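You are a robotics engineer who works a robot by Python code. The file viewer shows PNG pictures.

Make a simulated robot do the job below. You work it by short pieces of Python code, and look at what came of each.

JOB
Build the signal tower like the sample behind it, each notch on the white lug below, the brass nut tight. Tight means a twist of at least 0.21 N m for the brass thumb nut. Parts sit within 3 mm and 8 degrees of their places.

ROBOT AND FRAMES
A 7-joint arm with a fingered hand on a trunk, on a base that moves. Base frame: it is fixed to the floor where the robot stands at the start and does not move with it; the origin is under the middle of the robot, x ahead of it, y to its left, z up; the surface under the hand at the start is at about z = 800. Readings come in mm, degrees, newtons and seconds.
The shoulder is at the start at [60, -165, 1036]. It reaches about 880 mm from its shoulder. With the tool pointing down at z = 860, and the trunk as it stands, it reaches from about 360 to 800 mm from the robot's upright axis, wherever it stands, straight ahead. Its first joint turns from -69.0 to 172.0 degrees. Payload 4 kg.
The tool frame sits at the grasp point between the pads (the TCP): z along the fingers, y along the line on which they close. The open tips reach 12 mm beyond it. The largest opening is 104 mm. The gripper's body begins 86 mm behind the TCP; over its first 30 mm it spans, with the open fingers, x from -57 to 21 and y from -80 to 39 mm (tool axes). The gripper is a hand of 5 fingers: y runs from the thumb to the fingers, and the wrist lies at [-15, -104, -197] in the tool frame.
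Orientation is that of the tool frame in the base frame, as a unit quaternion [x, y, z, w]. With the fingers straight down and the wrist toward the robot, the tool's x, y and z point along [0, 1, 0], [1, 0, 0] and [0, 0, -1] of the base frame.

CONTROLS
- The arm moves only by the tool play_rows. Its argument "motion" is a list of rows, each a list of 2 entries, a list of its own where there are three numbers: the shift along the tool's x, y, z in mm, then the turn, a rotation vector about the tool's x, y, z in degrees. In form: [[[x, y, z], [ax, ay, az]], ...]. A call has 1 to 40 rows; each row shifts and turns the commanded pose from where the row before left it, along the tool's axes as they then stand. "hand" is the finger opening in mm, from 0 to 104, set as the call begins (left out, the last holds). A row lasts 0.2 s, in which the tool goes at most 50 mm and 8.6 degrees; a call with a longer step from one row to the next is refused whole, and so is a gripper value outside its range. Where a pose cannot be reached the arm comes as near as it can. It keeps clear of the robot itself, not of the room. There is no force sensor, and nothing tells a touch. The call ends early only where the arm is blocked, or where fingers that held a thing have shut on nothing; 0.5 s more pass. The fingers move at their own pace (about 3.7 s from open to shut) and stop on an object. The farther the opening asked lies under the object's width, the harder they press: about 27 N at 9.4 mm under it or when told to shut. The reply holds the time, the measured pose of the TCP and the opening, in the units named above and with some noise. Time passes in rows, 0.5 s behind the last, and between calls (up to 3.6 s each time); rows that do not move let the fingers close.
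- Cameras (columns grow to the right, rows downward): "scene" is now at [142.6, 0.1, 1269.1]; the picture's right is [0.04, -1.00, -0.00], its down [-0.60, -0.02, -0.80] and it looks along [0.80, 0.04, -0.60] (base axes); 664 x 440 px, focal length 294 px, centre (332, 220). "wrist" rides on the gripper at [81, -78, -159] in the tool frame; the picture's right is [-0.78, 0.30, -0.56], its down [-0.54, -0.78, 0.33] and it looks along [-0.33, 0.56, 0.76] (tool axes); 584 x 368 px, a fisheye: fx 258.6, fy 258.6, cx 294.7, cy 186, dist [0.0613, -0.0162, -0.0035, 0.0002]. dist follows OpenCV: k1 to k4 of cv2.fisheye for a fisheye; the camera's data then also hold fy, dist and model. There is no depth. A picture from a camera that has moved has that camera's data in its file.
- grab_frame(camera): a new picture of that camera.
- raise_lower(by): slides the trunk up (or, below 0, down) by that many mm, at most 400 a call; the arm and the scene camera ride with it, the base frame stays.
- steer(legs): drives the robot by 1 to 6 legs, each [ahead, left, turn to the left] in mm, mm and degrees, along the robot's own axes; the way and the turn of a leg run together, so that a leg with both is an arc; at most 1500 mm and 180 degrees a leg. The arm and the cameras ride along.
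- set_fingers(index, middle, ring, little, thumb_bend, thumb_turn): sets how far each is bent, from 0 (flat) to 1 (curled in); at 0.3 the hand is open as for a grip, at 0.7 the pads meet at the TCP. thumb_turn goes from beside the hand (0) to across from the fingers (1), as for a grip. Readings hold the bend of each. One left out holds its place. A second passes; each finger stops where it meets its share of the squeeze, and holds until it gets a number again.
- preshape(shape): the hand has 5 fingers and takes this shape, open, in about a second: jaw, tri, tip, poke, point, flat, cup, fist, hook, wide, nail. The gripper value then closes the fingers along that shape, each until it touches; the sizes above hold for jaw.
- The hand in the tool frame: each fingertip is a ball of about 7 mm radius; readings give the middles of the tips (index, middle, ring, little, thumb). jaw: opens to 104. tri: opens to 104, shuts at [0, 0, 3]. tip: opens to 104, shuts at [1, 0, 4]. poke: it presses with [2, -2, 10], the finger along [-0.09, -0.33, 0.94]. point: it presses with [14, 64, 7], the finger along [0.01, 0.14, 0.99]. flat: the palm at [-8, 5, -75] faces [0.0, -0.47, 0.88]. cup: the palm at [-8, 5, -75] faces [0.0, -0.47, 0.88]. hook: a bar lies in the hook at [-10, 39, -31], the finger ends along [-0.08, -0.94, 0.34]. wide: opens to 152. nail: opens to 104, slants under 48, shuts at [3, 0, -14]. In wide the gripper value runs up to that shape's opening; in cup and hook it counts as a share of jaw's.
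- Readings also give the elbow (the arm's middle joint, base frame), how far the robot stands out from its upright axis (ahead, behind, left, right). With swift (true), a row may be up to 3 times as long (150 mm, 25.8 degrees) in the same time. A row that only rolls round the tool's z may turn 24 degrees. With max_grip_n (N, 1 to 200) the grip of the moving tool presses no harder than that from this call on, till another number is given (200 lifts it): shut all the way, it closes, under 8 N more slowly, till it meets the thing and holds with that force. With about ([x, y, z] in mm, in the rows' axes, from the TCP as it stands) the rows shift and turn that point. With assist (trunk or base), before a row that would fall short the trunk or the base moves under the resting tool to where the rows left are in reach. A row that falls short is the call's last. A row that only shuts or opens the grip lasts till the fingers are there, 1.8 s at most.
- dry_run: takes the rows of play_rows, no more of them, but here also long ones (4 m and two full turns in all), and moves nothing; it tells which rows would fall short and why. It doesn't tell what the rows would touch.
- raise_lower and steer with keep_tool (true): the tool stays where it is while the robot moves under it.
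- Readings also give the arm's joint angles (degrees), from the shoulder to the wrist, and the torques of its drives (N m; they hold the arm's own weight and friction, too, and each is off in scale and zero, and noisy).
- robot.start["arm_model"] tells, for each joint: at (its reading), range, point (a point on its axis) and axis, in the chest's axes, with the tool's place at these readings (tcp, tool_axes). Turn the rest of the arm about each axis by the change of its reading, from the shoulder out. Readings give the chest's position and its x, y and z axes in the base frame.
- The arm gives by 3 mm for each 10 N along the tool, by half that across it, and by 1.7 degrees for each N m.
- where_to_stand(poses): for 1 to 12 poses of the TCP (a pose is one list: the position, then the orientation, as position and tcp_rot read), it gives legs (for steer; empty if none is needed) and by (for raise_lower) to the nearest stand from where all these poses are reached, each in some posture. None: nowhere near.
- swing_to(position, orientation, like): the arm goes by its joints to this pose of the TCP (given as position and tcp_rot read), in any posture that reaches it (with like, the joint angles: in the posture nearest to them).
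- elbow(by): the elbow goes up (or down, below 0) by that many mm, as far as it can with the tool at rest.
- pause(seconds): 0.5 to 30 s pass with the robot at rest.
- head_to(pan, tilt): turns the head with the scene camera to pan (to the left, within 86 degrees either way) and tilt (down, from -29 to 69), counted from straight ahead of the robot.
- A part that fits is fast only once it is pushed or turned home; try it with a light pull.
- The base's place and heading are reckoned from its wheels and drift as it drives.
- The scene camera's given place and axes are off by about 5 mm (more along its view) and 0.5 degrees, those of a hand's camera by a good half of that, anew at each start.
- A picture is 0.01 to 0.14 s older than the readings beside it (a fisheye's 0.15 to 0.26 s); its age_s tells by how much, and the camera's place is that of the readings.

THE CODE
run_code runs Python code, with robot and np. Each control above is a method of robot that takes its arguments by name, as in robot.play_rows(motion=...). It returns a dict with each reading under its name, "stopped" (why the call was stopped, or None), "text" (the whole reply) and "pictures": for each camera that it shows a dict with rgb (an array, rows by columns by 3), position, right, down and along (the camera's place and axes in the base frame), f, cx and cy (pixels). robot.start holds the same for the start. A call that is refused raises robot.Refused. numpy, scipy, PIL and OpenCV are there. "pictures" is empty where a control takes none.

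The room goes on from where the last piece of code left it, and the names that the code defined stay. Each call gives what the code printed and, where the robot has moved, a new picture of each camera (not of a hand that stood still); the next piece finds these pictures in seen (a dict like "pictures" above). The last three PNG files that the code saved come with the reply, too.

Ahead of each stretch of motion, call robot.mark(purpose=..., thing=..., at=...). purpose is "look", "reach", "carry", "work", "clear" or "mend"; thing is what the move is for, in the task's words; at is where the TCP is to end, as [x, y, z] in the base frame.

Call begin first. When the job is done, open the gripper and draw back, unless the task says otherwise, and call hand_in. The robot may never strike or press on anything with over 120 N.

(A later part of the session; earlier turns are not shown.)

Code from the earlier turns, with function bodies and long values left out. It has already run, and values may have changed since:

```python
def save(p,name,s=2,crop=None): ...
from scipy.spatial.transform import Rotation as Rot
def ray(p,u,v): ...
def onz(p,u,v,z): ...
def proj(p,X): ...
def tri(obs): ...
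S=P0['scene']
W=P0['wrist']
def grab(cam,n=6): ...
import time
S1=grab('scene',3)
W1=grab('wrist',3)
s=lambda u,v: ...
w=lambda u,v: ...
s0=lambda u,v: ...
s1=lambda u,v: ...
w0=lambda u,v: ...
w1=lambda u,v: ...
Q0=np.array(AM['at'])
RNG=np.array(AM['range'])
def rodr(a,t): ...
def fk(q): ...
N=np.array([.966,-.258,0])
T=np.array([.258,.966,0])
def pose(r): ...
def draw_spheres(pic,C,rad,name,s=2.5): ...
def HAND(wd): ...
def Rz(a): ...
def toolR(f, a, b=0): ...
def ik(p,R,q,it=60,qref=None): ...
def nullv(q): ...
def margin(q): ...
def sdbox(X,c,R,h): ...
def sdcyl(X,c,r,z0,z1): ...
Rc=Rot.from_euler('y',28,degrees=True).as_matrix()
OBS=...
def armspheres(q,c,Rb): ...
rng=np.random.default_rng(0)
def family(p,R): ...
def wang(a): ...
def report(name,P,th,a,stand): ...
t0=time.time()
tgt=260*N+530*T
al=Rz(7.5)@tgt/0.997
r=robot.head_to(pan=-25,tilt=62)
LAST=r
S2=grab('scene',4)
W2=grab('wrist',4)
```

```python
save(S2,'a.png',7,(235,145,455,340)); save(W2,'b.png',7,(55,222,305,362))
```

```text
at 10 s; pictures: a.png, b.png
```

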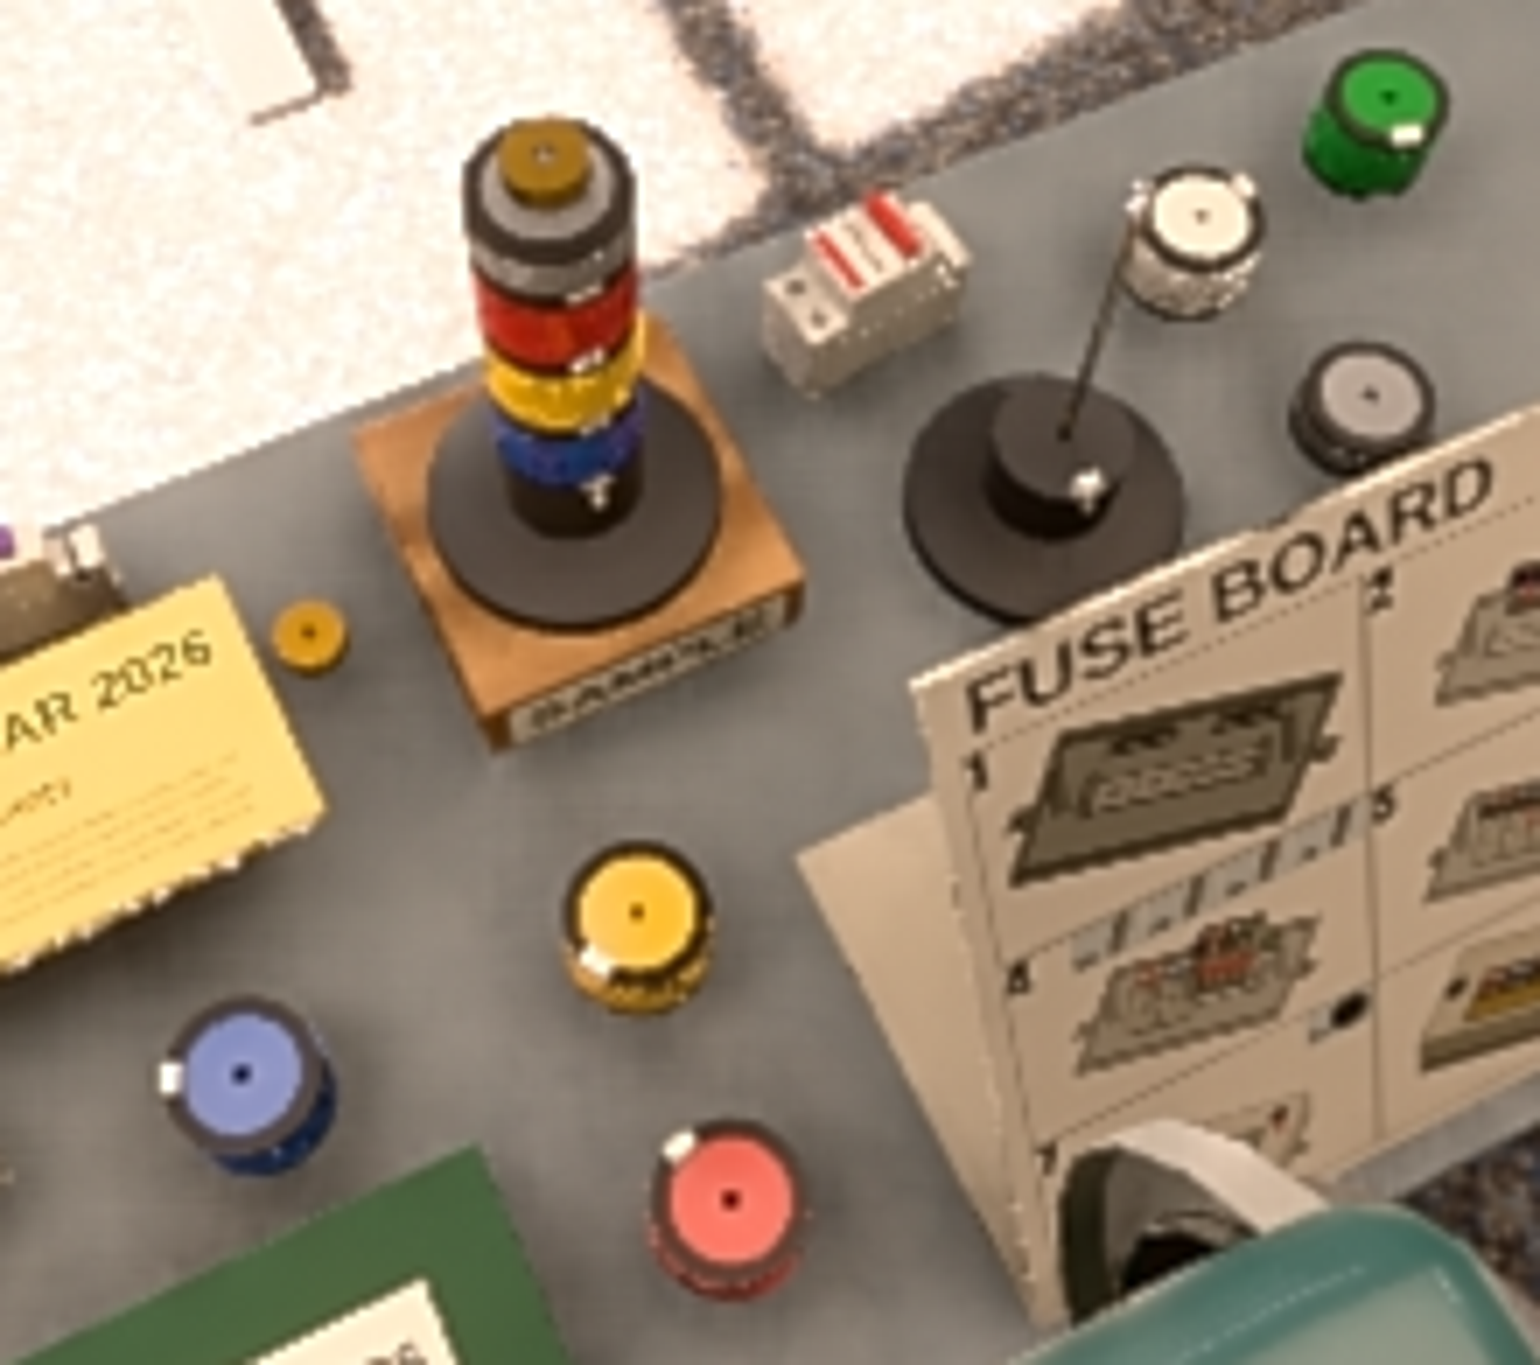

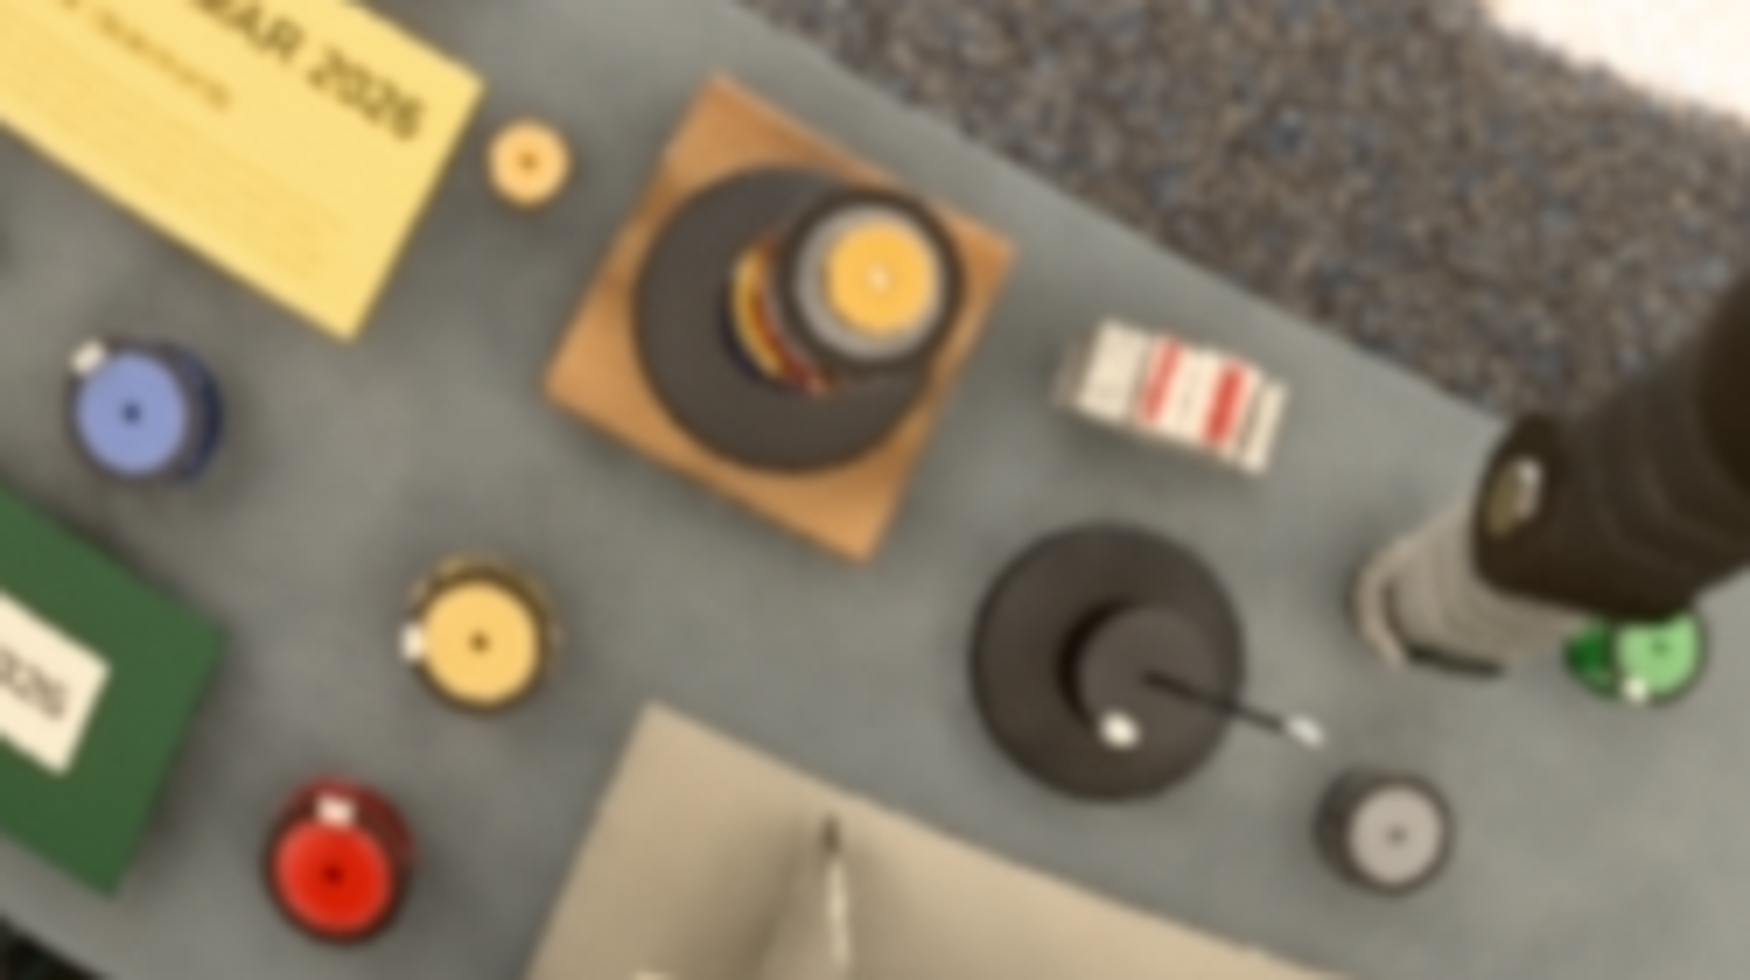

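```python
from scipy.optimize import least_squares
VIEWS={'S0':(S,'s','A'),'W0':(W,'w','A'),'S1':(S1,'s','A'),'W1':(W1,'w','A'),'S2':(S2,'s','B'),'W2':(W2,'w','B')}
def dot(p,u,v,rad=3,sign=-1):
    g=p['rgb'].astype(float).mean(2);i0,j0=int(v),int(u)
    ii,jj=np.mgrid[i0-rad-1:i0+rad+2,j0-rad-1:j0+rad+2];m=np.hypot(jj+.5-u,ii+.5-v)<=rad+.3
    x=jj[m]+.5;y=ii[m]+.5;z=g[ii[m],jj[m]]
    f=lambda a:a[3]+a[5]*(x-u)+a[6]*(y-v)+a[4]*np.exp(-((x-a[0])**2+(y-a[1])**2)/(2*a[2]**2))-z
    a=least_squares(f,[u,v,rad/3,np.median(z),sign*np.ptp(z),0,0]).x
    if np.hypot(a[0]-u,a[1]-v)>max(1.5,rad/2): return u,v
    return a[0],a[1]
OB=[]
def add(name,view,u,v,ref=0,sg=.5,sign=-1):
    if ref: u,v=dot(VIEWS[view][0],u,v,ref,sign);sg=.25
    global OB
    OB=[o for o in OB if o[:2]!=(name,view)]+[(name,view,u,v,sg)]
def addm(view,sc,off,dots={},pts={},ref=3):
    for n,(u,v) in dots.items(): add(n,view,off[0]+u/sc,off[1]+v/sc,ref)
    for n,(u,v) in pts.items(): add(n,view,off[0]+u/sc,off[1]+v/sc,0,.6 if sc>4 else .9)
addm('S2',7,(235,145),dict(blue=(241,1073),yellow=(637,912),red=(730,1199),nut=(308,632),white=(1201,216),green=(1389,97),cap=(1370,395)),
  dict(sample=(544,152),rod0=(1064,435),rod=(1142,188),cardTL=(912,682),foot=(795,856),ypad=(217,573),ypad2=(329,812),gc=(477,1143),lab=(423,1277),blkFL=(352,435),blkNL=(485,718),blkNR=(806,570),baselug=(1087,485),bluelug=(171,1078),yellug=(596,962),redlug=(680,1146)))
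addm('W2',7,(55,222),dict(blue=(131,412),yellow=(479,642),red=(333,875),nut=(527,161),cap=(1396,834),green=(1659,647)),
  dict(sample=(879,277),rod0=(1146,676),rod=(1318,738),foot=(652,702),ypad=(486,82),ypad2=(350,345),gc=(228,635),lab=(110,667),blkFL=(718,72),blkFR=(1017,247),blkNL=(540,388),blkNR=(867,566),baselug=(1119,730),bluelug=(88,356),yellug=(412,643),redlug=(335,809)))
addm('S2',2.5,(0,0),dict(yh1=(485,660),yh2=(507,730),gh=(563,883),wn=(414,860),bh=(220,766)),dict(bench=(537,160),sun1=(436,376),bpad=(430,667),lab2=(757,866)),2)
addm('W2',3,(0,0),dict(yh1=(180,594),yh2=(131,674),gh=(65,823),wn=(17,666),bh=(7,441)),dict(bench=(768,245),sun1=(567,248),bpad=(151,545),lab2=(194,998)),2)
addm('S1',6,(180,205),dict(blue=(198,578),red=(307,846),white=(1201,552),green=(1418,573),nut=(491,424),yh1=(137,290),yh2=(54,386)),
  dict(sample=(623,128),rod=(951,370),cardTL=(466,452),cardTR=(1548,722),ypad=(449,338),gc=(251,714),lab=(150,759),bluelug=(168,552),redlug=(318,793),yellug=(395,663),blkFR=(820,392)),2)
addm('S1',2.5,(0,0),{},dict(bench=(848,430),sun1=(748,553)))
addm('W1',7,(30,50),dict(blue=(224,350),red=(154,715),white=(1201,946),green=(1407,1102),nut=(605,328),cap=(1072,1153)),
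  dict(sample=(787,113),rod0=(893,840),cardTL=(316,448),ypad=(598,210),ypad2=(412,328),gc=(190,533),lab=(95,520),blkFR=(942,500),blkNL=(528,448),blkNR=(708,660),baselug=(842,866),bluelug=(216,306),redlug=(186,664)),2)
addm('W1',3,(0,0),{},dict(bench=(802,130),sun1=(660,178),cardTR=(615,792),cardBR=(445,925)))
addm('S0',2.5,(0,0),dict(blue=(444,531),red=(490,637)),dict(sample=(672,260),rod=(854,358),cardTL=(565,358),cardTR=(1237,450),cardBR=(1124,941),bench=(850,283),gc=(467,591),lab=(409,604)),2)
addm('W0',3,(0,0),dict(white=(742,379),green=(872,487)),dict(rod=(633,65),cardTR=(940,695),cardBR=(478,990),nut=(372,30)))
CAL={'s':np.zeros(6),'w':np.zeros(6)};PTS={};VC={}
def corr(p,c,g=None,vn=None):
    Rm=np.array([p['right'],p['down'],p['along']]).T;o=np.array(p['position'],float)+Rm@c[:3];Rm=Rm@Rot.from_rotvec(np.radians(c[3:])).as_matrix()
    if vn is not None: o=o+vn[:3];Rm=Rot.from_rotvec(np.radians(vn[3:])).as_matrix()@Rm
    if g is not None: G=Rz(g[2]);o=G@o+np.r_[g[:2],0];Rm=G@Rm
    q=dict(p);q['position']=o;q['right'],q['down'],q['along']=Rm.T;return q
def BA(extra=None,show=True):
    names=sorted({o[0] for o in OB if sum(x[0]==o[0] for x in OB)>1});vs=list(VIEWS)
    X0=[PTS.get(n,None) if n in PTS else tri([(VIEWS[o[1]][0],o[2],o[3]) for o in OB if o[0]==n])[0] for n in names]
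    by={v:[o for o in OB if o[1]==v and o[0] in names] for v in vs}
    idx={v:np.array([names.index(o[0]) for o in by[v]],int) for v in vs};uv={v:np.array([o[2:5] for o in by[v]]) for v in vs}
    nv=len(vs)
    def unp(x): return {'s':x[:6],'w':x[6:12]},x[12:15],x[15:15+6*nv].reshape(-1,6),x[15+6*nv:].reshape(-1,3)
    def res(x,det=False):
        c,g,vn,X=unp(x);out=[];D={}
        for i,v in enumerate(vs):
            p,k,G=VIEWS[v];q=corr(p,c[k],g if G=='A' else None,vn[i])
            if det: VC[v]=q
            if not len(idx[v]): continue
            e=proj(q,X[idx[v]])-uv[v][:,:2];D[v]=e;out.append((e/uv[v][:,2:]).ravel())
        if det: return D
        out+=[c['s']/[4,4,7,.5,.5,.5],c['w']/[2.5,2.5,4,.3,.3,.3],g/[15,15,1],(vn/[.4,.4,.4,.08,.08,.08]).ravel()]
        d=dict(zip(names,X));out.append((d['rod']-d['rod0'])[:2]/.3)
        if extra: out.append(extra(d,c))
        return np.concatenate(out)
    x0=np.r_[CAL['s'],CAL['w'],np.zeros(3+6*nv),np.ravel(X0)]
    sol=least_squares(res,x0,loss='soft_l1',f_scale=2,x_scale='jac');c,g,vn,X=unp(sol.x);CAL.update(c);PTS.update(zip(names,X))
    sd=np.sqrt(np.diag(np.linalg.inv(sol.jac.T@sol.jac)));sc,_,_,sX=unp(sd)
    print('cost',sol.cost,len(sol.fun)-len(x0),{k:v.round(2).tolist() for k,v in c.items()},'sd',{k:v.round(2).tolist() for k,v in sc.items()},g)
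    for v,e in res(sol.x,True).items():
        print(v,'rms %.2f'%np.sqrt((e**2).mean()),vn[vs.index(v)].round(2).tolist(),[(o[0],ee.round(1).tolist()) for o,ee in zip(by[v],e) if np.abs(ee).max()>2.5*o[4]])
    if show:
        for n,x,s_ in zip(names,X,sX):
            if show is True or n in show: print(n,x,s_,'nt %.0f %.0f'%(x@N,x@T))
BA()
```

```text
cost 30.131823884225184 141 {'s': [0.32, 2.8, 5.08, -0.48, 0.49, 0.27], 'w': [0.58, -0.5, -2.81, 0.02, -0.18, -0.22]} sd {'s': [2.24, 2.29, 2.56, 0.15, 0.18, 0.18], 'w': [2.16, 1.88, 2.67, 0.17, 0.15, 0.16]} [ 9.3 -2.2  0.7]
S0 rms 0.45 [0.01, 0.0, -0.03, -0.02, 0.03, 0.0] []
W0 rms 0.38 [0.0, 0.1, 0.01, 0.04, 0.0, -0.02] []
S1 rms 0.61 [-0.01, 0.02, -0.04, -0.0, 0.0, 0.01] [('sun1', [3.3, -0.3])]
W1 rms 0.36 [0.0, -0.12, 0.02, -0.04, 0.02, 0.01] []
S2 rms 0.16 [-0.01, -0.02, 0.03, -0.0, -0.02, -0.03] []
W2 rms 0.29 [-0.0, 0.03, -0.0, -0.0, -0.02, 0.02] []
baselug [691.1  15.1 860.5] [3.  2.9 4.7] nt 664 193
bench [1704.8   27.7  770. ] [11.1  5.3  8.4] nt 1640 467
bh [966.4 742.  868.2] [2.8 3.4 5.1] nt 742 966
blkFL [911.6 219.5 831.3] [3.6 3.  7.6] nt 824 447
blkFR [873.9  86.5 836. ] [3.4 3.  5.4] nt 822 309
blkNL [773.4 255.1 835.7] [2.7 2.7 5. ] nt 681 446
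blkNR [737.9 120.1 845.5] [2.9 2.8 4.8] nt 682 306
blue [719.4 403.6 839. ] [2.3 2.4 3.8] nt 591 576
bluelug [733.6 423.9 842.1] [2.5 2.6 4.6] nt 599 599
bpad [936.  548.3 861.4] [4.4 4.  9.3] nt 763 771
cap [ 654.5 -128.4  824. ] [3.3 3.  4. ] nt 665 45
cardBR [ 371.4 -169.4  802.1] [3.6 3.4 4.5] nt 402 -68
cardTL [ 623.6  200.5 1061.9] [2.4 2.4 3.3] nt 551 355
cardTR [ 517.1 -207.3 1061.9] [3.5 3.1 3.4] nt 553 -67
foot [663.  188.7 798.3] [2.8 3.  7.3] nt 592 353
gc [649.8 353.3 825.4] [2.5 2.6 4.2] nt 537 509
gh [682.8 555.4 827.2] [2.3 2.6 4.7] nt 516 713
green [ 751.5 -243.1  839.6] [3.6 3.2 3.9] nt 789 -41
lab [625.1 394.8 827.1] [2.4 2.6 4.2] nt 502 543
lab2 [579.9 405.9 825.7] [2.8 2.9 9.2] nt 456 542
nut [857.4 283.  813.4] [2.5 2.6 4. ] nt 755 495
red [575.7 298.  839.4] [2.4 2.4 3.6] nt 479 436
redlug [600.5 300.5 842.2] [2.5 2.6 4.3] nt 503 445
rod [ 713.8    5.3 1023.8] [2.9 2.6 3.3] nt 688 189
rod0 [713.8   5.3 857.9] [2.9 2.6 4.5] nt 688 189
sample [ 823.1  170.9 1070.2] [2.5 2.4 3.5] nt 751 377
sun1 [2215.3  356.1    7.9] [32.8  8.4 30.4] nt 2048 916
white [ 759.4 -128.9  840.5] [3.3 2.9 3.8] nt 767 71
wn [793.  653.7 820.1] [2.4 2.9 5. ] nt 597 836
yellow [675.3 258.5 839.7] [2.4 2.5 4.4] nt 586 424
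yellug [669.4 282.5 845.6] [2.6 2.6 4.7] nt 574 446
yh1 [904.1 500.9 867.5] [2.3 2.7 4.3] nt 744 717
yh2 [825.3 517.5 868.5] [2.2 2.6 4.2] nt 664 713
ypad [873.9 303.7 868.8] [2.8 2.7 4.6] nt 766 519
ypad2 [769.2 325.6 867. ] [2.6 2.6 4.9] nt 659 513
at 10 s; pictures: none, as the robot has not moved
```

```python
ps=[robot.grab_frame(camera='wrist')['pictures']['wrist'] for i in range(4)]
for q in ps: print(q['position'],q['right'].round(4).tolist(),q['along'].round(4).tolist(),np.abs(q['rgb'].astype(int)-ps[0]['rgb']).mean())
NT=np.array([N,T,[0,0,1]])
Rc=Rot.from_euler('y',30,degrees=True).as_matrix()
I3=np.eye(3)
OBS={'card':lambda X:sdbox(X@NT.T,np.array([478,144,931]),Rc,np.array([4,213,153])),
 'sample':lambda X:sdcyl(X,PTS['sample'][:2],29,800,1072),
 'block':lambda X:sdbox(X@NT.T,np.array([752,377,820]),I3,np.array([71,71,21])),
 'ypad':lambda X:sdbox(X@NT.T,np.array([714,622,834]),I3,np.array([55,108,35])),
 'cover':lambda X:sdbox(X@NT.T,np.array([483,617,813]),I3,np.array([60,112,14])),
 'gbrk':lambda X:sdbox(X@NT.T,np.array([590,712,838]),I3,np.array([22,46,38])),
 'rbrk':lambda X:sdbox(X@NT.T,np.array([792,220,838]),I3,np.array([25,46,38])),
 'rod':lambda X:sdcyl(X,PTS['rod'][:2],2.5,800,1026)}
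def chest(r=None):
    r=r or LAST;return np.array(r['chest position']),Rot.from_matrix(np.array(r['chest axes']).T).as_matrix()
def fkw(q):
    c,Rb=chest();p,R,pts,_=fk(q);return Rb@p+c,Rb@R,pts@Rb.T+c
def armclr(q):
    X,rr=armspheres(q,*chest());return min(((f(X)-rr).min(),k) for k,f in OBS.items())
def handclr(P,R,wd=72):
    C,rad=HAND(wd);X=P+C@R.T;return {k:int((f(X)-rad).min()) for k,f in OBS.items()}
def famw(P,R):
    c,Rb=chest();return family(Rb.T@(P-c),Rb.T@R)
def ikw(P,R,q):
    c,Rb=chest();return ik(Rb.T@(P-c),Rb.T@R,q)
def showfam(P,R,step=2):
    for q in famw(P,R)[::step]: print(q.round(0),'m %d'%margin(q),'clr %d %s'%armclr(q),'elb',(NT@fkw(q)[2][3]).round(0))
def swingcheck(q0,q1,wd=72):
    for k in np.linspace(0,1,9):
        q=np.array(q0)+(np.array(q1)-np.array(q0))*k;p,R,_=fkw(q);h=handclr(p,R,wd);m=min(h,key=h.get);print((NT@p).round(0),'z',R[:,2].round(1),m,h[m],'arm %d %s'%armclr(q))
print(fkw(LAST['joint angles'])[0],LAST['position'])
Rb_=toolR(15,27);Pb=PTS['blue']+[0,0,-12]
print(handclr(Pb,Rb_));showfam(Pb+[0,0,80],Rb_)
Rr=toolR(15+101.6,27);Pr=np.r_[PTS['rod'][:2],886]
print(handclr(Pr,Rr));showfam(Pr,Rr)
```

```text
[ 766.8  244.2 1580.9] [0.0952, -0.8273, 0.5537] [0.4542, -0.4589, -0.7637] 0.0
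[ 766.8  244.2 1580.9] [0.0952, -0.8273, 0.5537] [0.4542, -0.4589, -0.7637] 5.546094835715704
[ 766.8  244.2 1580.9] [0.0952, -0.8273, 0.5537] [0.4542, -0.4589, -0.7637] 6.629971026900933
[ 766.8  244.2 1580.9] [0.0952, -0.8273, 0.5537] [0.4542, -0.4589, -0.7637] 1.3029782732777446
[ 820.5  151.1 1423.8] [821.6, 146.9, 1423.4]
{'card': 157, 'sample': 166, 'block': 98, 'ypad': 31, 'cover': 16, 'gbrk': 43, 'rbrk': 293, 'rod': 322}
[ 21.  17. -90. 110. 160. 113. -29.] m 1 clr 32 card elb [ 451.  294. 1077.]
[ 12.  16. -80. 110. 150. 109. -39.] m 5 clr 67 card elb [ 401.  298. 1061.]
[  2.  13. -70. 110. 141. 103. -48.] m 11 clr 100 card elb [ 348.  311. 1051.]
[ -8.   9. -60. 110. 133.  96. -56.] m 19 clr 137 card elb [ 295.  335. 1049.]
[-17.   3. -51. 110. 125.  87. -63.] m 25 clr 172 card elb [ 244.  370. 1056.]
[-25.  -5. -42. 110. 118.  77. -70.] m 17 clr 198 cover elb [ 200.  414. 1074.]
[-32. -14. -35. 110. 112.  65. -75.] m 8 clr 202 cover elb [ 167.  465. 1101.]
[  65.   -2. -135.  110.   35. -106. -156.] m 8 clr 112 card elb [ 631.  402. 1232.]
[  73.  -10. -142.  110.   44.  -99. -147.] m 4 clr 153 card elb [ 641.  447. 1272.]
[  65.   -2. -135.  110.   35. -106. -156.] m 8 clr 112 card elb [ 631.  402. 1232.]
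[  58.    5. -127.  110.   24. -111. -166.] m 3 clr 70 card elb [ 610.  364. 1194.]
[  59.    4. -128.  110. -154.  111.   15.] m 4 clr 74 card elb [ 613.  367. 1198.]
[  66.   -3. -136.  110. -144.  105.   25.] m 9 clr 117 card elb [ 633.  406. 1237.]
[  73.  -11. -143.  110. -135.   98.   34.] m 3 clr 158 card elb [ 641.  453. 1276.]
[  59.    4. -128.  110. -154.  111.   15.] m 4 clr 74 card elb [ 613.  367. 1198.]
{'card': 48, 'sample': 120, 'block': 85, 'ypad': 282, 'cover': 327, 'gbrk': 446, 'rbrk': 2, 'rod': 19}
[ 28.  63. -60.  63. -46.  56. 112.] m 58 clr 17 card elb [ 420.   76. 1243.]
[ 20.  61. -46.  63. -55.  60. 116.] m 54 clr 8 card elb [ 408.   83. 1223.]
[ 14.  56. -31.  63. -66.  65. 119.] m 49 clr -1 card elb [ 397.   94. 1200.]
[ 10.  51. -18.  63. -77.  71. 121.] m 43 clr -11 card elb [ 388.  112. 1173.]
[  8.  44.  -5.  63. -88.  78. 122.] m 36 clr -20 card elb [ 385.  136. 1146.]
[   8.   37.    7.   63. -100.   86.  121.] m 29 clr -27 card elb [ 389.  165. 1122.]
[  10.   30.   19.   63. -112.   93.  119.] m 21 clr -32 card elb [ 401.  197. 1102.]
[  14.   23.   30.   63. -125.  100.  116.] m 14 clr -42 card elb [ 420.  230. 1090.]
[  18.   17.   40.   63. -138.  106.  110.] m 8 clr -40 card elb [ 444.  260. 1085.]
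[  23.   12.   51.   63. -151.  110.  104.] m 4 clr -39 card elb [ 471.  285. 1088.]
[ 28.  63. -60.  63. -46.  56. 112.] m 58 clr 17 card elb [ 420.   76. 1243.]
[ 37.  65. -75.  63. -37.  53. 108.] m 61 clr 24 card elb [ 433.   72. 1260.]
[ 46.  65. -90.  63. -28.  51. 104.] m 57 clr 29 card elb [ 447.   71. 1275.]
[  55.   65. -104.   63.  -19.   50.   99.] m 43 clr 34 card elb [ 461.   73. 1289.]
[  63.   64. -118.   63.   -9.   49.   94.] m 28 clr 39 card elb [ 477.   76. 1303.]
[  71.   61. -132.   63.    2.   48.   88.] m 15 clr 44 card elb [ 495.   82. 1315.]
[  77.   58. -145.   63.   14.   49.   81.] m 2 clr 50 card elb [ 514.   92. 1326.]
[ 74.  17. 139.  63. 100.  86.  56.] m 7 clr 67 card elb [ 635.  263. 1284.]
[ 69.  12. 128.  63. 113.  94.  58.] m 19 clr 65 rod elb [ 632.  290. 1255.]
[ 62.   8. 117.  63. 125. 101.  62.] m 14 clr 56 rod elb [ 622.  310. 1223.]
[ 56.   5. 105.  63. 138. 106.  67.] m 8 clr 46 rod elb [ 605.  323. 1192.]
[ 49.   4.  94.  63. 151. 110.  74.] m 4 clr 36 card elb [ 583.  329. 1163.]
[ 13.  25.  27.  63.  59. -99. -63.] m 16 clr -40 card elb [ 414.  221. 1092.]
[  9.  32.  16.  63.  71. -91. -60.] m 23 clr -29 card elb [ 397.  188. 1107.]
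[  8.  39.   4.  63.  83. -84. -58.] m 31 clr -26 card elb [ 387.  156. 1128.]
[  8.  46.  -8.  63.  95. -76. -58.] m 38 clr -18 card elb [ 385.  128. 1154.]
[ 11.  53. -21.  63. 107. -69. -60.] m 45 clr -8 card elb [ 390.  106. 1181.]
[ 16.  58. -35.  63. 117. -64. -62.] m 46 clr 1 card elb [ 400.   91. 1206.]
[ 22.  62. -50.  63. 127. -59. -65.] m 36 clr 10 card elb [ 411.   81. 1229.]
[ 31.  64. -64.  63. 137. -55. -69.] m 27 clr 19 card elb [ 424.   75. 1248.]
[ 39.  65. -79.  63. 145. -53. -73.] m 18 clr 25 card elb [ 437.   72. 1264.]
[ 48.  65. -94.  63. 154. -51. -78.] m 9 clr 30 card elb [ 451.   72. 1279.]
[  57.   65. -108.   63.  164.  -49.  -82.] m 0 clr 35 card elb [ 466.   73. 1293.]
[  14.   22.   32.   63.   52. -102.  -65.] m 13 clr -43 card elb [ 425.  237. 1088.]
[  19.   16.   43.   63.   39. -107.  -71.] m 7 clr -39 card elb [ 450.  266. 1085.]
[  24.   11.   53.   63.   26. -111.  -77.] m 3 clr -38 card elb [ 477.  290. 1090.]
[  30.    8.   63.   63.   12. -113.  -85.] m 1 clr -27 card elb [ 505.  309. 1101.]
[  36.    6.   74.   63.   -2. -114.  -92.] m 1 clr -11 card elb [ 533.  322. 1118.]
[  43.    4.   84.   63.  -16. -113. -100.] m 2 clr 12 card elb [ 560.  329. 1139.]
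[  49.    4.   95.   63.  -29. -110. -107.] m 4 clr 37 card elb [ 584.  329. 1165.]
[  56.    5.  106.   63.  -42. -106. -113.] m 9 clr 46 rod elb [ 606.  323. 1194.]
[  63.    8.  117.   63.  -55. -100. -118.] m 14 clr 56 rod elb [ 622.  309. 1225.]
[  69.   12.  128.   63.  -68.  -93. -122.] m 18 clr 66 card elb [ 633.  289. 1256.]
[  74.   17.  140.   63.  -80.  -86. -124.] m 7 clr 67 card elb [ 635.  262. 1286.]
at 10 s; pictures: none, as the robot has not moved
```

```python
def showfam(P,R,step=2,q3max=30):
    F=[q for q in famw(P,R) if q[2]<q3max]; F.sort(key=lambda q:(q[5]>0,q[2]))
    for q in F[::step]: print(q.round(0),'m %d'%margin(q),'clr %d %s'%armclr(q),'elb',(NT@fkw(q)[2][3]).round(0))
for f in (45,):
    Rb_=toolR(f,27);print(f,handclr(Pb,Rb_));showfam(Pb+[0,0,80],Rb_,3)
    Rr=toolR(f+101.6,27);print(handclr(Pr,Rr));showfam(Pr,Rr,3);print('top');showfam(Pr+[0,0,190],Rr,3)
```

```text
45 {'card': 139, 'sample': 149, 'block': 79, 'ypad': 17, 'cover': 2, 'gbrk': 60, 'rbrk': 270, 'rod': 300}
[  31.   29. -101.  119.  162.   92.  -41.] m 2 clr 25 card elb [ 487.  224. 1123.]
[ 20.  30. -89. 119. 156.  88. -50.] m 7 clr 56 card elb [ 437.  219. 1101.]
[  4.  27. -71. 119. 149.  81. -64.] m 14 clr 86 card elb [ 357.  231. 1077.]
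[-12.  20. -54. 119. 144.  71. -79.] m 20 clr 118 card elb [ 276.  269. 1065.]
[-24.   8. -40. 119. 140.  60. -94.] m 23 clr 145 card elb [ 203.  333. 1072.]
[ -34.   -6.  -28.  119.  141.   48. -112.] m 16 clr 158 card elb [ 154.  415. 1097.]
[ -41.  -21.  -19.  119.  146.   38. -132.] m 1 clr 169 card elb [ 136.  497. 1135.]
{'card': 83, 'sample': 107, 'block': 77, 'ypad': 271, 'cover': 309, 'gbrk': 432, 'rbrk': 9, 'rod': 19}
[  65.   51. -122.   46.  161.  -71.  -98.] m 2 clr 86 card elb [ 534.  121. 1281.]
[  56.   53. -100.   46.  145.  -74.  -92.] m 19 clr 71 card elb [ 513.  114. 1260.]
[ 46.  53. -77.  46. 129. -79. -88.] m 34 clr 56 card elb [ 494.  114. 1236.]
[ 37.  50. -54.  46. 113. -84. -84.] m 30 clr 40 card elb [ 479.  122. 1209.]
[ 30.  45. -32.  46.  97. -92. -82.] m 23 clr 21 card elb [ 469.  139. 1179.]
[  26.   38.  -11.   46.   78. -100.  -82.] m 15 clr 4 card elb [ 467.  166. 1152.]
[  26.   30.    8.   46.   59. -107.  -86.] m 7 clr -4 card elb [ 475.  199. 1131.]
[  28.   23.   26.   46.   38. -114.  -92.] m 1 clr -12 card elb [ 493.  234. 1121.]
[  68.   50. -128.   46.  -14.   71.   80.] m 18 clr 89 rod elb [ 541.  124. 1287.]
[  59.   53. -106.   46.  -31.   73.   86.] m 40 clr 76 card elb [ 519.  115. 1267.]
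[ 49.  53. -84.  46. -46.  77.  91.] m 37 clr 60 card elb [ 499.  113. 1243.]
[ 39.  51. -61.  46. -62.  83.  95.] m 32 clr 45 card elb [ 483.  119. 1217.]
[ 34.  49. -46.  46. -73.  87.  97.] m 28 clr 33 card elb [ 474.  127. 1198.]
[ 28.  43. -24.  46. -90.  94.  98.] m 20 clr 14 card elb [ 467.  148. 1169.]
[  25.   35.   -4.   46. -109.  103.   97.] m 12 clr 0 card elb [ 469.  178. 1143.]
[  26.   27.   15.   46. -129.  110.   92.] m 5 clr -8 card elb [ 481.  212. 1126.]
top
[ -63.  145.  -15.   76. -153.  -74. -116.] m 1 clr 225 card elb [ 587.  176. 1493.]
[ 102.   68. -133.   76.  -31.   75.  102.] m 13 clr 205 card elb [ 473.   63. 1401.]
[  86.   71. -111.   76.  -40.   79.  108.] m 35 clr 194 card elb [ 458.   56. 1371.]
[ 70.  72. -88.  76. -47.  83. 112.] m 32 clr 183 card elb [ 448.   55. 1344.]
[ 53.  71. -65.  76. -55.  87. 115.] m 27 clr 169 card elb [ 440.   57. 1316.]
[ 38.  67. -42.  76. -63.  93. 119.] m 21 clr 151 card elb [ 434.   65. 1281.]
[ 31.  62. -27.  76. -71.  99. 121.] m 15 clr 133 card elb [ 433.   76. 1251.]
[ 26.  55. -13.  76. -80. 107. 123.] m 8 clr 110 card elb [ 436.   95. 1217.]
[-61. 136.  -4.  76.  13.  71.  74.] m 4 clr 222 card elb [ 556.  138. 1485.]
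[-62. 129.   6.  76.   0.  70.  82.] m 4 clr 219 card elb [ 531.  110. 1470.]
at 10 s; pictures: none, as the robot has not moved
```

```python
Rb_=toolR(38,27);Pg=Pb+[0,0,85]
qa,ok=ikw(Pg,Rb_,[10,25,-75,117,150,85,-60]);qb,ok2=ikw(Pg,Rb_,[10,25,-75,117,-30,-85,120]);print(qa,qb,ok,ok2)
for q in(qa,qb): swingcheck(LAST['joint angles'],q,104);print()
def rows_path(p0,R0,way,mm=40,deg=8.0):
    rows=[];p=np.array(p0,float);R=R0
    for P,RR in way:
        P=np.array(P,float);rv=Rot.from_matrix(R.T@RR).as_rotvec();n=int(max(1,np.ceil(np.linalg.norm(P-p)/mm-1e-6),np.ceil(np.degrees(np.linalg.norm(rv))/deg-1e-6)))
        dR=Rot.from_rotvec(rv/n).as_matrix();dp=(P-p)/n
        for i in range(n): rows.append([(R.T@dp).tolist(),np.degrees(rv/n).tolist()]);R=R@dR
        p=P
    return rows
p,R=pose(LAST)
print(robot.dry_run(motion=rows_path(p,R,[(Pg+[0,0,250],Rb_),(Pg,Rb_)]))['text'])
```

```text
[  6.8  25.2 -74.8 117.9 148.7  89.1 -57.7] [  6.8  25.2 -74.8 117.9 -31.3 -89.1 122.3] True True
[ 754.  358. 1424.] z [ 0. -0. -1.] sample 341 arm 274 card
[ 650.  439. 1332.] z [-0.6  0.3 -0.8] sample 213 arm 231 card
[ 537.  471. 1337.] z [-0.9  0.3 -0.2] card 218 arm 183 card
[ 496.  460. 1405.] z [-0.9  0.   0.5] sample 246 arm 132 card
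[ 555.  433. 1458.] z [-0.3 -0.3  0.9] sample 171 arm 82 card
[ 674.  419. 1420.] z [ 0.4 -0.5  0.7] sample 130 arm 42 card
[ 761.  440. 1274.] z [ 0.9 -0.5  0.1] card 128 arm 22 card
[ 740.  497. 1074.] z [ 0.8 -0.2 -0.6] sample 27 arm 36 card
[591. 576. 912.] z [ 0.4  0.3 -0.9] ypad 35 arm 85 card

[ 754.  358. 1424.] z [ 0. -0. -1.] sample 341 arm 274 card
[ 765.  494. 1369.] z [-0.   0.6 -0.8] sample 269 arm 231 card
[ 751.  598. 1355.] z [ 0.   1.  -0.2] sample 248 arm 183 card
[ 754.  650. 1355.] z [0.3 0.9 0.4] sample 246 arm 132 card
[ 781.  659. 1324.] z [0.7 0.4 0.5] sample 146 arm 82 card
[ 800.  647. 1241.] z [1.  0.1 0.1] sample 130 arm 42 card
[ 779.  630. 1124.] z [ 0.9  0.  -0.5] card 128 arm 22 card
[ 708.  608. 1005.] z [ 0.6  0.2 -0.8] ypad 94 arm 36 card
[591. 576. 912.] z [ 0.4  0.3 -0.9] ypad 35 arm 85 card

would fall short: row 6, 7, 8, 9, 10, 11, 12, 13, 14, 15, 16, 17 (row 6: joint 4 at its end (1 is at the shoulder); short by 28.0 mm and 3.0 degrees; another posture of the arm reaches the last pose; with assist the robot looks for a place from which the rows are in reach)
fingertips at the last pose, as now bent (base frame): [[761.0, 364.0, 911.0], [750.0, 354.0, 902.0], [736.0, 344.0, 898.0], [718.0, 332.0, 908.0], [684.0, 452.0, 909.0]]
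at 10 s; pictures: scene, wrist
```

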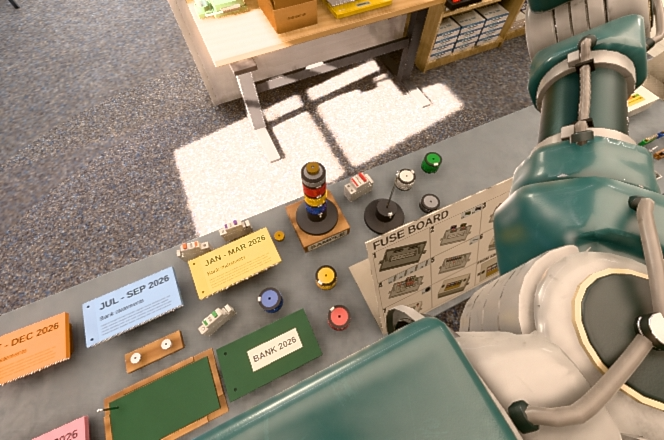

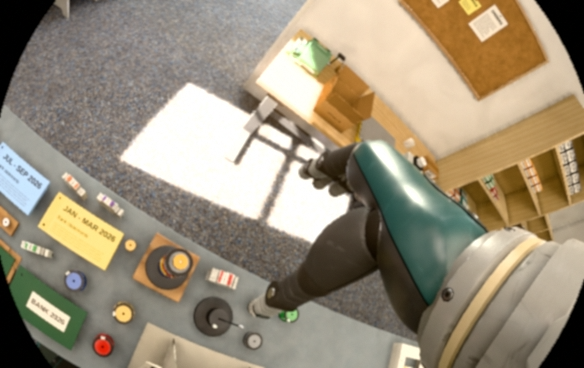

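```python
def family(p,R,tries=30):
    sols=[]
    for tr in range(tries):
        q0=Q0 if tr==0 else rng.uniform(RNG[:,0],RNG[:,1])
        q,ok=ik(p,R,q0,40);q=(q+180)%360-180
        if not ok or margin(q)<-30: continue
        if any(np.abs(q-x).max()<12 for x in sols): continue
        for sg in(1,-1):
            x=q.copy();v=nullv(x)*sg
            for k in range(60):
                if k or sg>0: sols.append(x.copy())
                n=nullv(x);v=n*np.sign(n@v);x,ok=ik(p,R,x+10*v,10)
                if not ok or margin(x)<-30: break
    return [x for x in sols if margin(x)>0]
def showfam(P,R,step=2,q3max=30,sg=None):
    F=[q for q in famw(P,R) if q[2]<q3max and (sg is None or q[5]*sg>0)]; F.sort(key=lambda q:(q[5]>0,q[2]))
    for q in F[::step]: print(q.round(0),'m %d'%margin(q),'clr %d %s'%armclr(q),'elb',(NT@fkw(q)[2][3]).round(0))
for f in (15,30):
  for dz in (0,100,260):
    print(f,dz);showfam(Pb+[0,0,dz],toolR(f,27),1,-105,1)
for f in (15,30,38):
    Rb_=toolR(f,27)
    print(f,robot.dry_run(motion=rows_path(p,R,[(NT.T@[760,540,1200],toolR(f+15,10)),(Pg+[0,0,60],Rb_),(Pb,Rb_)]))['text'].split('\n')[0])
```

```text
15 0
15 100
[  80.  -17. -145.  113. -128.   93.   39.] m 1 clr 188 card elb [ 643.  484. 1316.]
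[  77.  -12. -142.  113. -132.   98.   35.] m 4 clr 171 card elb [ 646.  458. 1296.]
[  73.   -8. -139.  113. -137.  102.   31.] m 8 clr 153 card elb [ 645.  434. 1275.]
[  69.   -4. -135.  113. -141.  106.   27.] m 8 clr 134 card elb [ 640.  411. 1254.]
[  66.   -0. -131.  113. -146.  110.   22.] m 5 clr 112 card elb [ 633.  390. 1233.]
[  62.    3. -128.  113. -151.  112.   17.] m 2 clr 91 card elb [ 622.  372. 1213.]
[  58.    6. -124.  113. -156.  115.   12.] m 0 clr 71 card elb [ 610.  355. 1194.]
15 260
[ 118.  -22. -130.  133. -104.   81.   42.] m 0 clr 291 card elb [ 607.  517. 1518.]
[ 112.  -18. -129.  133. -106.   87.   40.] m 4 clr 287 card elb [ 626.  495. 1495.]
[ 107.  -14. -127.  133. -109.   94.   38.] m 8 clr 282 card elb [ 642.  474. 1470.]
[ 102.  -10. -125.  133. -111.  100.   36.] m 11 clr 275 card elb [ 655.  453. 1442.]
[  96.   -7. -122.  133. -114.  106.   33.] m 8 clr 263 card elb [ 663.  433. 1413.]
[  91.   -4. -120.  133. -118.  112.   30.] m 3 clr 249 card elb [ 666.  415. 1383.]
30 0
[  59.   -1. -144.  100. -162.   94.   16.] m 2 clr 65 card elb [ 612.  393. 1198.]
30 100
[  78.   -9. -146.  118. -146.   96.   27.] m 0 clr 151 card elb [ 651.  440. 1299.]
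[  74.   -4. -143.  118. -150.  100.   22.] m 4 clr 134 card elb [ 650.  413. 1280.]
[  71.   -0. -139.  118. -154.  103.   17.] m 7 clr 118 card elb [ 645.  388. 1260.]
[  67.    4. -135.  118. -158.  105.   11.] m 5 clr 99 card elb [ 637.  365. 1241.]
[  63.    8. -131.  118. -163.  107.    6.] m 1 clr 82 card elb [ 626.  344. 1221.]
30 260
[ 119.  -21. -134.  139. -119.   79.   39.] m 1 clr 269 card elb [ 606.  512. 1525.]
[ 114.  -17. -133.  139. -120.   85.   36.] m 4 clr 265 card elb [ 626.  487. 1504.]
[ 109.  -12. -131.  139. -122.   91.   32.] m 4 clr 260 card elb [ 643.  463. 1480.]
[ 104.   -8. -129.  139. -125.   97.   28.] m 4 clr 256 card elb [ 656.  439. 1454.]
[  99.   -4. -127.  139. -127.  102.   24.] m 4 clr 248 card elb [ 664.  417. 1426.]
[  94.   -1. -124.  139. -130.  107.   20.] m 4 clr 237 card elb [ 668.  396. 1397.]
[  89.    3. -121.  139. -134.  112.   15.] m 2 clr 223 card elb [ 669.  377. 1367.]
15 every row is in reach
30 every row is in reach
38 would fall short: row 20 (row 20: joint 3, 5 at its end (1 is at the shoulder); short by 25.0 mm and 0.0 degrees; another posture of the arm reaches the last pose; with assist the robot looks for a place from which the rows are in reach)
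at 10 s; pictures: scene, wrist
```

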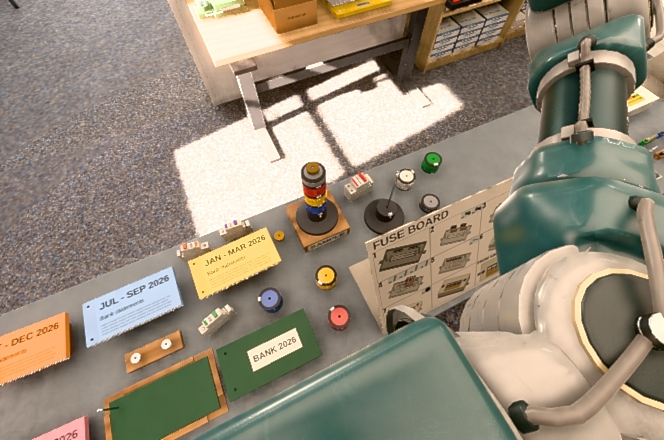

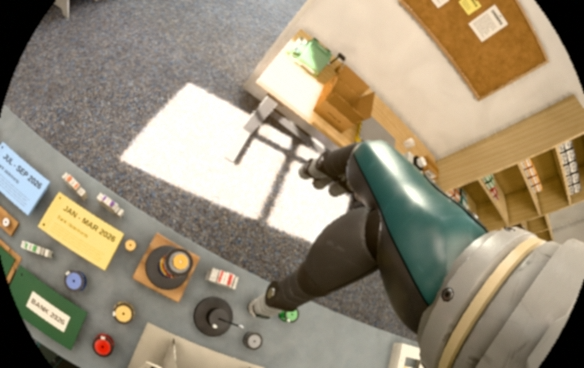

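```python
from scipy.optimize import minimize
def pathcost(qs,wd=80,clr=55,n=8,det=False,hclr=35):
    L=0;A=0;pen=0;prev=None;C,rad=HAND(wd);c,Rb=chest();mc=1e9;mh=1e9;tl=0
    for a,b in zip(qs[:-1],qs[1:]):
        for k in np.linspace(0,1,n):
            q=a+(b-a)*k;p,R,_=fkw(q)
            if prev: L+=np.linalg.norm(p-prev[0]);A+=np.degrees(np.arccos(np.clip((np.trace(R.T@prev[1])-1)/2,-1,1)))
            prev=(p,R);ac=armclr(q)[0];X=p+C@R.T;h=min((f(X)-rad).min() for f in OBS.values());mc=min(mc,ac);mh=min(mh,h);tl=max(tl,np.degrees(np.arccos(-R[2,2])))
            pen+=max(0,clr-ac)**2+max(0,hclr-h)**2
    pen+=sum(max(0,12-margin(q))**2*10 for q in qs[1:-1])
    if det: return dict(L=L,A=A,arm=mc,hand=mh,tilt=tl)
    return L+2.5*A+pen
Rb_=toolR(36,27);Pg=Pb+[0,0,85];qb,ok=ikw(Pg,Rb_,qb);q0=np.array(LAST['joint angles'])
print(pathcost([q0,qb],det=True))
for g in ([60,70,-90,90,-50,70,60],[20,60,-50,100,-50,40,60]):
    o=minimize(lambda x:pathcost([q0,x,qb],n=6),np.array(g,float),method='L-BFGS-B',options=dict(maxiter=40,eps=.05))
    print(o.x,o.fun,pathcost([q0,o.x,qb],det=True),NT@fkw(o.x)[0],fkw(o.x)[1].round(2).tolist());qm=o.x
swingcheck(q0,qm);print();swingcheck(qm,qb)
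```

```text
{'L': np.float64(847.5019342790299), 'A': np.float64(405.51254795082525), 'arm': np.float64(28.29631329663414), 'hand': np.float64(42.13009241983149), 'tilt': np.float64(123.2540306870469)}
[ 67.4  68.4 -64.9 133.5 -68.4  31.4  34. ] 2107.5593073869873 {'L': np.float64(731.0953261080692), 'A': np.float64(409.9825064144167), 'arm': np.float64(28.51554817019978), 'hand': np.float64(42.13009241983149), 'tilt': np.float64(94.95121236987868)} [ 708.5  533.2 1314.3] [[0.3, -0.41, 0.86], [-0.5, 0.7, 0.51], [-0.81, -0.58, 0.01]]
[-11.3  54.7 -43.6 131.8 -84.5  -8.   36.3] 1692.7736065203278 {'L': np.float64(684.1397524705645), 'A': np.float64(404.55986662711325), 'arm': np.float64(42.34870509634125), 'hand': np.float64(16.69879599260154), 'tilt': np.float64(107.0763573586079)} [ 635.9  516.3 1074.5] [[-0.22, 0.04, 0.98], [0.15, 0.99, -0.01], [-0.97, 0.14, -0.22]]
[ 754.  358. 1424.] z [ 0. -0. -1.] sample 340 arm 274 card
[ 770.  422. 1353.] z [ 0.   0.4 -0.9] sample 255 arm 225 card
[ 766.  480. 1296.] z [ 0.   0.7 -0.7] sample 185 arm 178 card
[ 752.  525. 1253.] z [ 0.1  0.9 -0.3] sample 134 arm 138 card
[ 734.  552. 1221.] z [0.3 1.  0. ] sample 111 arm 114 card
[ 717.  562. 1191.] z [0.6 0.8 0.2] sample 103 arm 104 card
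[ 698.  556. 1157.] z [0.8 0.5 0.3] sample 47 arm 71 card
[ 673.  540. 1117.] z [1.  0.2 0.1] card 8 arm 40 card
[ 636.  516. 1075.] z [ 1.  -0.  -0.2] card 39 arm 62 card

[ 636.  516. 1075.] z [ 1.  -0.  -0.2] card 39 arm 62 card
[ 651.  517. 1064.] z [ 0.9 -0.1 -0.4] card 41 arm 57 card
[ 660.  519. 1048.] z [ 0.8 -0.1 -0.5] card 47 arm 54 card
[ 664.  523. 1026.] z [ 0.7 -0.1 -0.7] card 60 arm 57 card
[ 661.  531. 1002.] z [ 0.7  0.  -0.8] card 79 arm 67 card
[652. 541. 977.] z [ 0.6  0.1 -0.8] ypad 84 arm 74 card
[637. 553. 952.] z [ 0.5  0.2 -0.9] ypad 76 arm 80 card
[616. 565. 930.] z [ 0.4  0.2 -0.9] ypad 45 arm 84 card
[591. 576. 912.] z [ 0.4  0.3 -0.9] ypad 43 arm 87 card
at 10 s; pictures: none, as the robot has not moved
```

```python
def branch(p,R,seed,n=14):
    q,ok=ik(p,R,seed,60)
    if not ok: return []
    out=[q]
    for sg in(1,-1):
        x=q.copy();v=nullv(x)*sg
        for k in range(n):
            nn=nullv(x);v=nn*np.sign(nn@v);x,ok=ik(p,R,x+6*v,10)
            if not ok: break
            out.append(x.copy())
    return out
ROD=PTS['rod'][:2]
def KP(P,th,a): return np.array(P,float),toolR(th-15-wang(a),a)
keys={'bp':(KP(Pb,182,25),[59,0,-140,100,-160,94,16]),'bl':(KP(np.r_[ROD,886],284,25),[59,53,-106,46,-31,73,86]),
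 'yp':(KP(PTS['yellow']-[0,0,12],55,25),[59,17,-119,76,-90,87,69]),'yl':(KP(np.r_[ROD,926],108,25),[75,50,-124,99,-127,96,22]),
 'rp':(KP(PTS['red']-[0,0,12],98,10),[52,18,-129,105,-124,95,55]),'rl':(KP(np.r_[ROD,966],249,10),[60,80,-100,90,-30,30,87]),
 'cp':(KP(PTS['cap']-[0,0,10],0,0),[57,41,-109,48,-71,79,11]),'cp2':(KP(PTS['cap']-[0,0,10],60,0),[55,45,-106,72,-115,80,-10]),
 'np':(KP(PTS['nut']-[0,0,10],188,0),[55,20,-120,80,-160,60,-60]),'np2':(KP(PTS['nut']-[0,0,10],188,0),[55,20,-120,80,20,-60,120])}
def evalstand(n,t,h,z):
    c=n*N+t*T+[0,0,z];Rb=Rz(h-15);o=[]
    for k,((P,R),seed) in keys.items():
        best=(-99,0,0)
        for q in branch(Rb.T@(P-c),Rb.T@R,np.array(seed)+[0,h,0,0,0,0,0]):
            X,rr=armspheres(q,c,Rb);cl=min((f(X)-rr).min() for f in OBS.values());m=margin(q);best=max(best,(min(m,cl/3),m,cl))
        o.append('%s %d/%d'%(k,best[1],best[2]))
    print((n,t,h,z),'  '.join(o))
for st in [(270,533,0,1386),(270,533,25,1386),(270,533,45,1386),(270,480,25,1386),(270,450,45,1386),(270,480,25,1340),(230,480,45,1386),(270,480,25,1410)]: evalstand(*st)
```

```text
(270, 533, 0, 1386) bp 1/66  bl 25/70  yp 16/49  yl 16/48  rp 10/35  rl 31/83  cp 0/0  cp2 31/5  np 0/37  np2 19/39
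(270, 533, 25, 1386) bp 2/96  bl 33/92  yp 14/38  yl 18/54  rp 18/50  rl 42/100  cp 28/68  cp2 54/5  np -7/27  np2 47/34
(270, 533, 45, 1386) bp 3/109  bl -2/55  yp 17/44  yl 23/64  rp 23/61  rl 11/90  cp 17/50  cp2 45/1  np -14/34  np2 42/26
(270, 480, 25, 1386) bp 6/80  bl 33/93  yp 13/35  yl 19/55  rp 19/50  rl 40/100  cp 43/90  cp2 49/11  np -1/21  np2 50/32
(270, 450, 45, 1386) bp 12/93  bl -9/72  yp 13/40  yl 23/63  rp 22/60  rl 16/103  cp 50/91  cp2 49/10  np -3/19  np2 44/27
(270, 480, 25, 1340) bp 9/52  bl 32/85  yp 10/28  yl 21/51  rp 14/48  rl 35/99  cp 34/94  cp2 44/12  np 0/13  np2 41/29
(230, 480, 45, 1386) bp 8/115  bl 38/90  yp 17/48  yl 30/60  rp 24/75  rl 22/103  cp 27/67  cp2 50/4  np -5/34  np2 48/34
(270, 480, 25, 1410) bp 5/101  bl 33/95  yp 13/42  yl 19/57  rp 18/56  rl 43/100  cp 37/86  cp2 51/10  np -1/25  np2 54/32
at 10 s; pictures: none, as the robot has not moved
```

```python
keys['bp']=(KP(Pb,172,25),keys['bp'][1]);keys['bl']=(KP(np.r_[ROD,886],274,25),[59,43,-106,60,-31,60,86])
keys['rl']=(keys['rl'][0],[60,65,-100,90,-30,30,87])
for st in [(260,470,32,1386),(250,460,35,1386),(250,480,35,1386),(240,460,40,1386)]: evalstand(*st)
x,y,h=LAST['robot x, y, heading'];print(NT@[x,y,0])
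```

```text
(260, 470, 32, 1386) bp 13/89  bl 28/80  yp 14/38  yl 23/57  rp 20/59  rl 40/102  cp 43/89  cp2 49/10  np -1/21  np2 49/32
(250, 460, 35, 1386) bp 14/94  bl 29/81  yp 14/40  yl 22/57  rp 21/62  rl 39/103  cp 43/89  cp2 51/10  np 0/23  np2 50/31
(250, 480, 35, 1386) bp 13/95  bl 29/81  yp 13/42  yl 22/57  rp 20/66  rl 39/103  cp 39/83  cp2 52/8  np -3/24  np2 49/32
(240, 460, 40, 1386) bp 15/101  bl 29/83  yp 14/44  yl 20/58  rp 21/71  rl 37/104  cp 41/85  cp2 51/9  np -2/26  np2 49/32
[269.2 534.1   0. ]
at 10 s; pictures: none, as the robot has not moved
```

```python
d=Rz(-17.8)@np.array([250-269.2,465-534.1,0])/0.985
robot.mark(purpose="reach",thing="blue module",at=Pb.tolist())
r=robot.steer(legs=[[float(d[0]),float(d[1]),34.4]]);print(r['stopped'])
r=robot.head_to(pan=-50,tilt=60)
r=robot.preshape(shape='tri');print(r['text']);LAST=r
S3=grab('scene',4);W3=grab('wrist',4)
save(S3,'a.png',2.5); save(W3,'b.png',3)
```

```text
None
time: 13.9
position: [881.9, 366.1, 1421.8]
tcp_rot: [0.584, 0.812, 0.0, -0.001]
width: 102.1
shape: tri
bend: [0.31, 0.3, 0.94, 0.92, 0.3, 0.97]
fingertips: [[8.2, 58.2, 3.5], [-9.8, 59.5, 3.8], [-25.2, -7.6, -53.1], [-36.7, -9.5, -55.8], [0.5, -59.7, 1.4]]
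joint angles: [90.4, 49.6, -43.8, 112.9, -106.1, 113.3, -129.5]
joint torques: [15.27, 0.27, 5.03, -1.84, -0.68, -0.52, 0.2]
elbow: [767.9, 91.0, 1404.8]
trunk travel left (down, up): [-880.0, 30.0]
robot x, y, heading: [357.9, 386.3, 18.8]
stands out: [564.0, 240.0, 240.0, 499.0]
chest position: [365.3, 384.8, 1386.1]
chest axes: [[0.9477, 0.319, -0.0023], [-0.319, 0.9477, 0.0029], [0.0031, -0.0021, 1.0]]
head pan, tilt: [-49.9, 60.1]
at 14 s; pictures: scene, wrist, a.png, b.png
```

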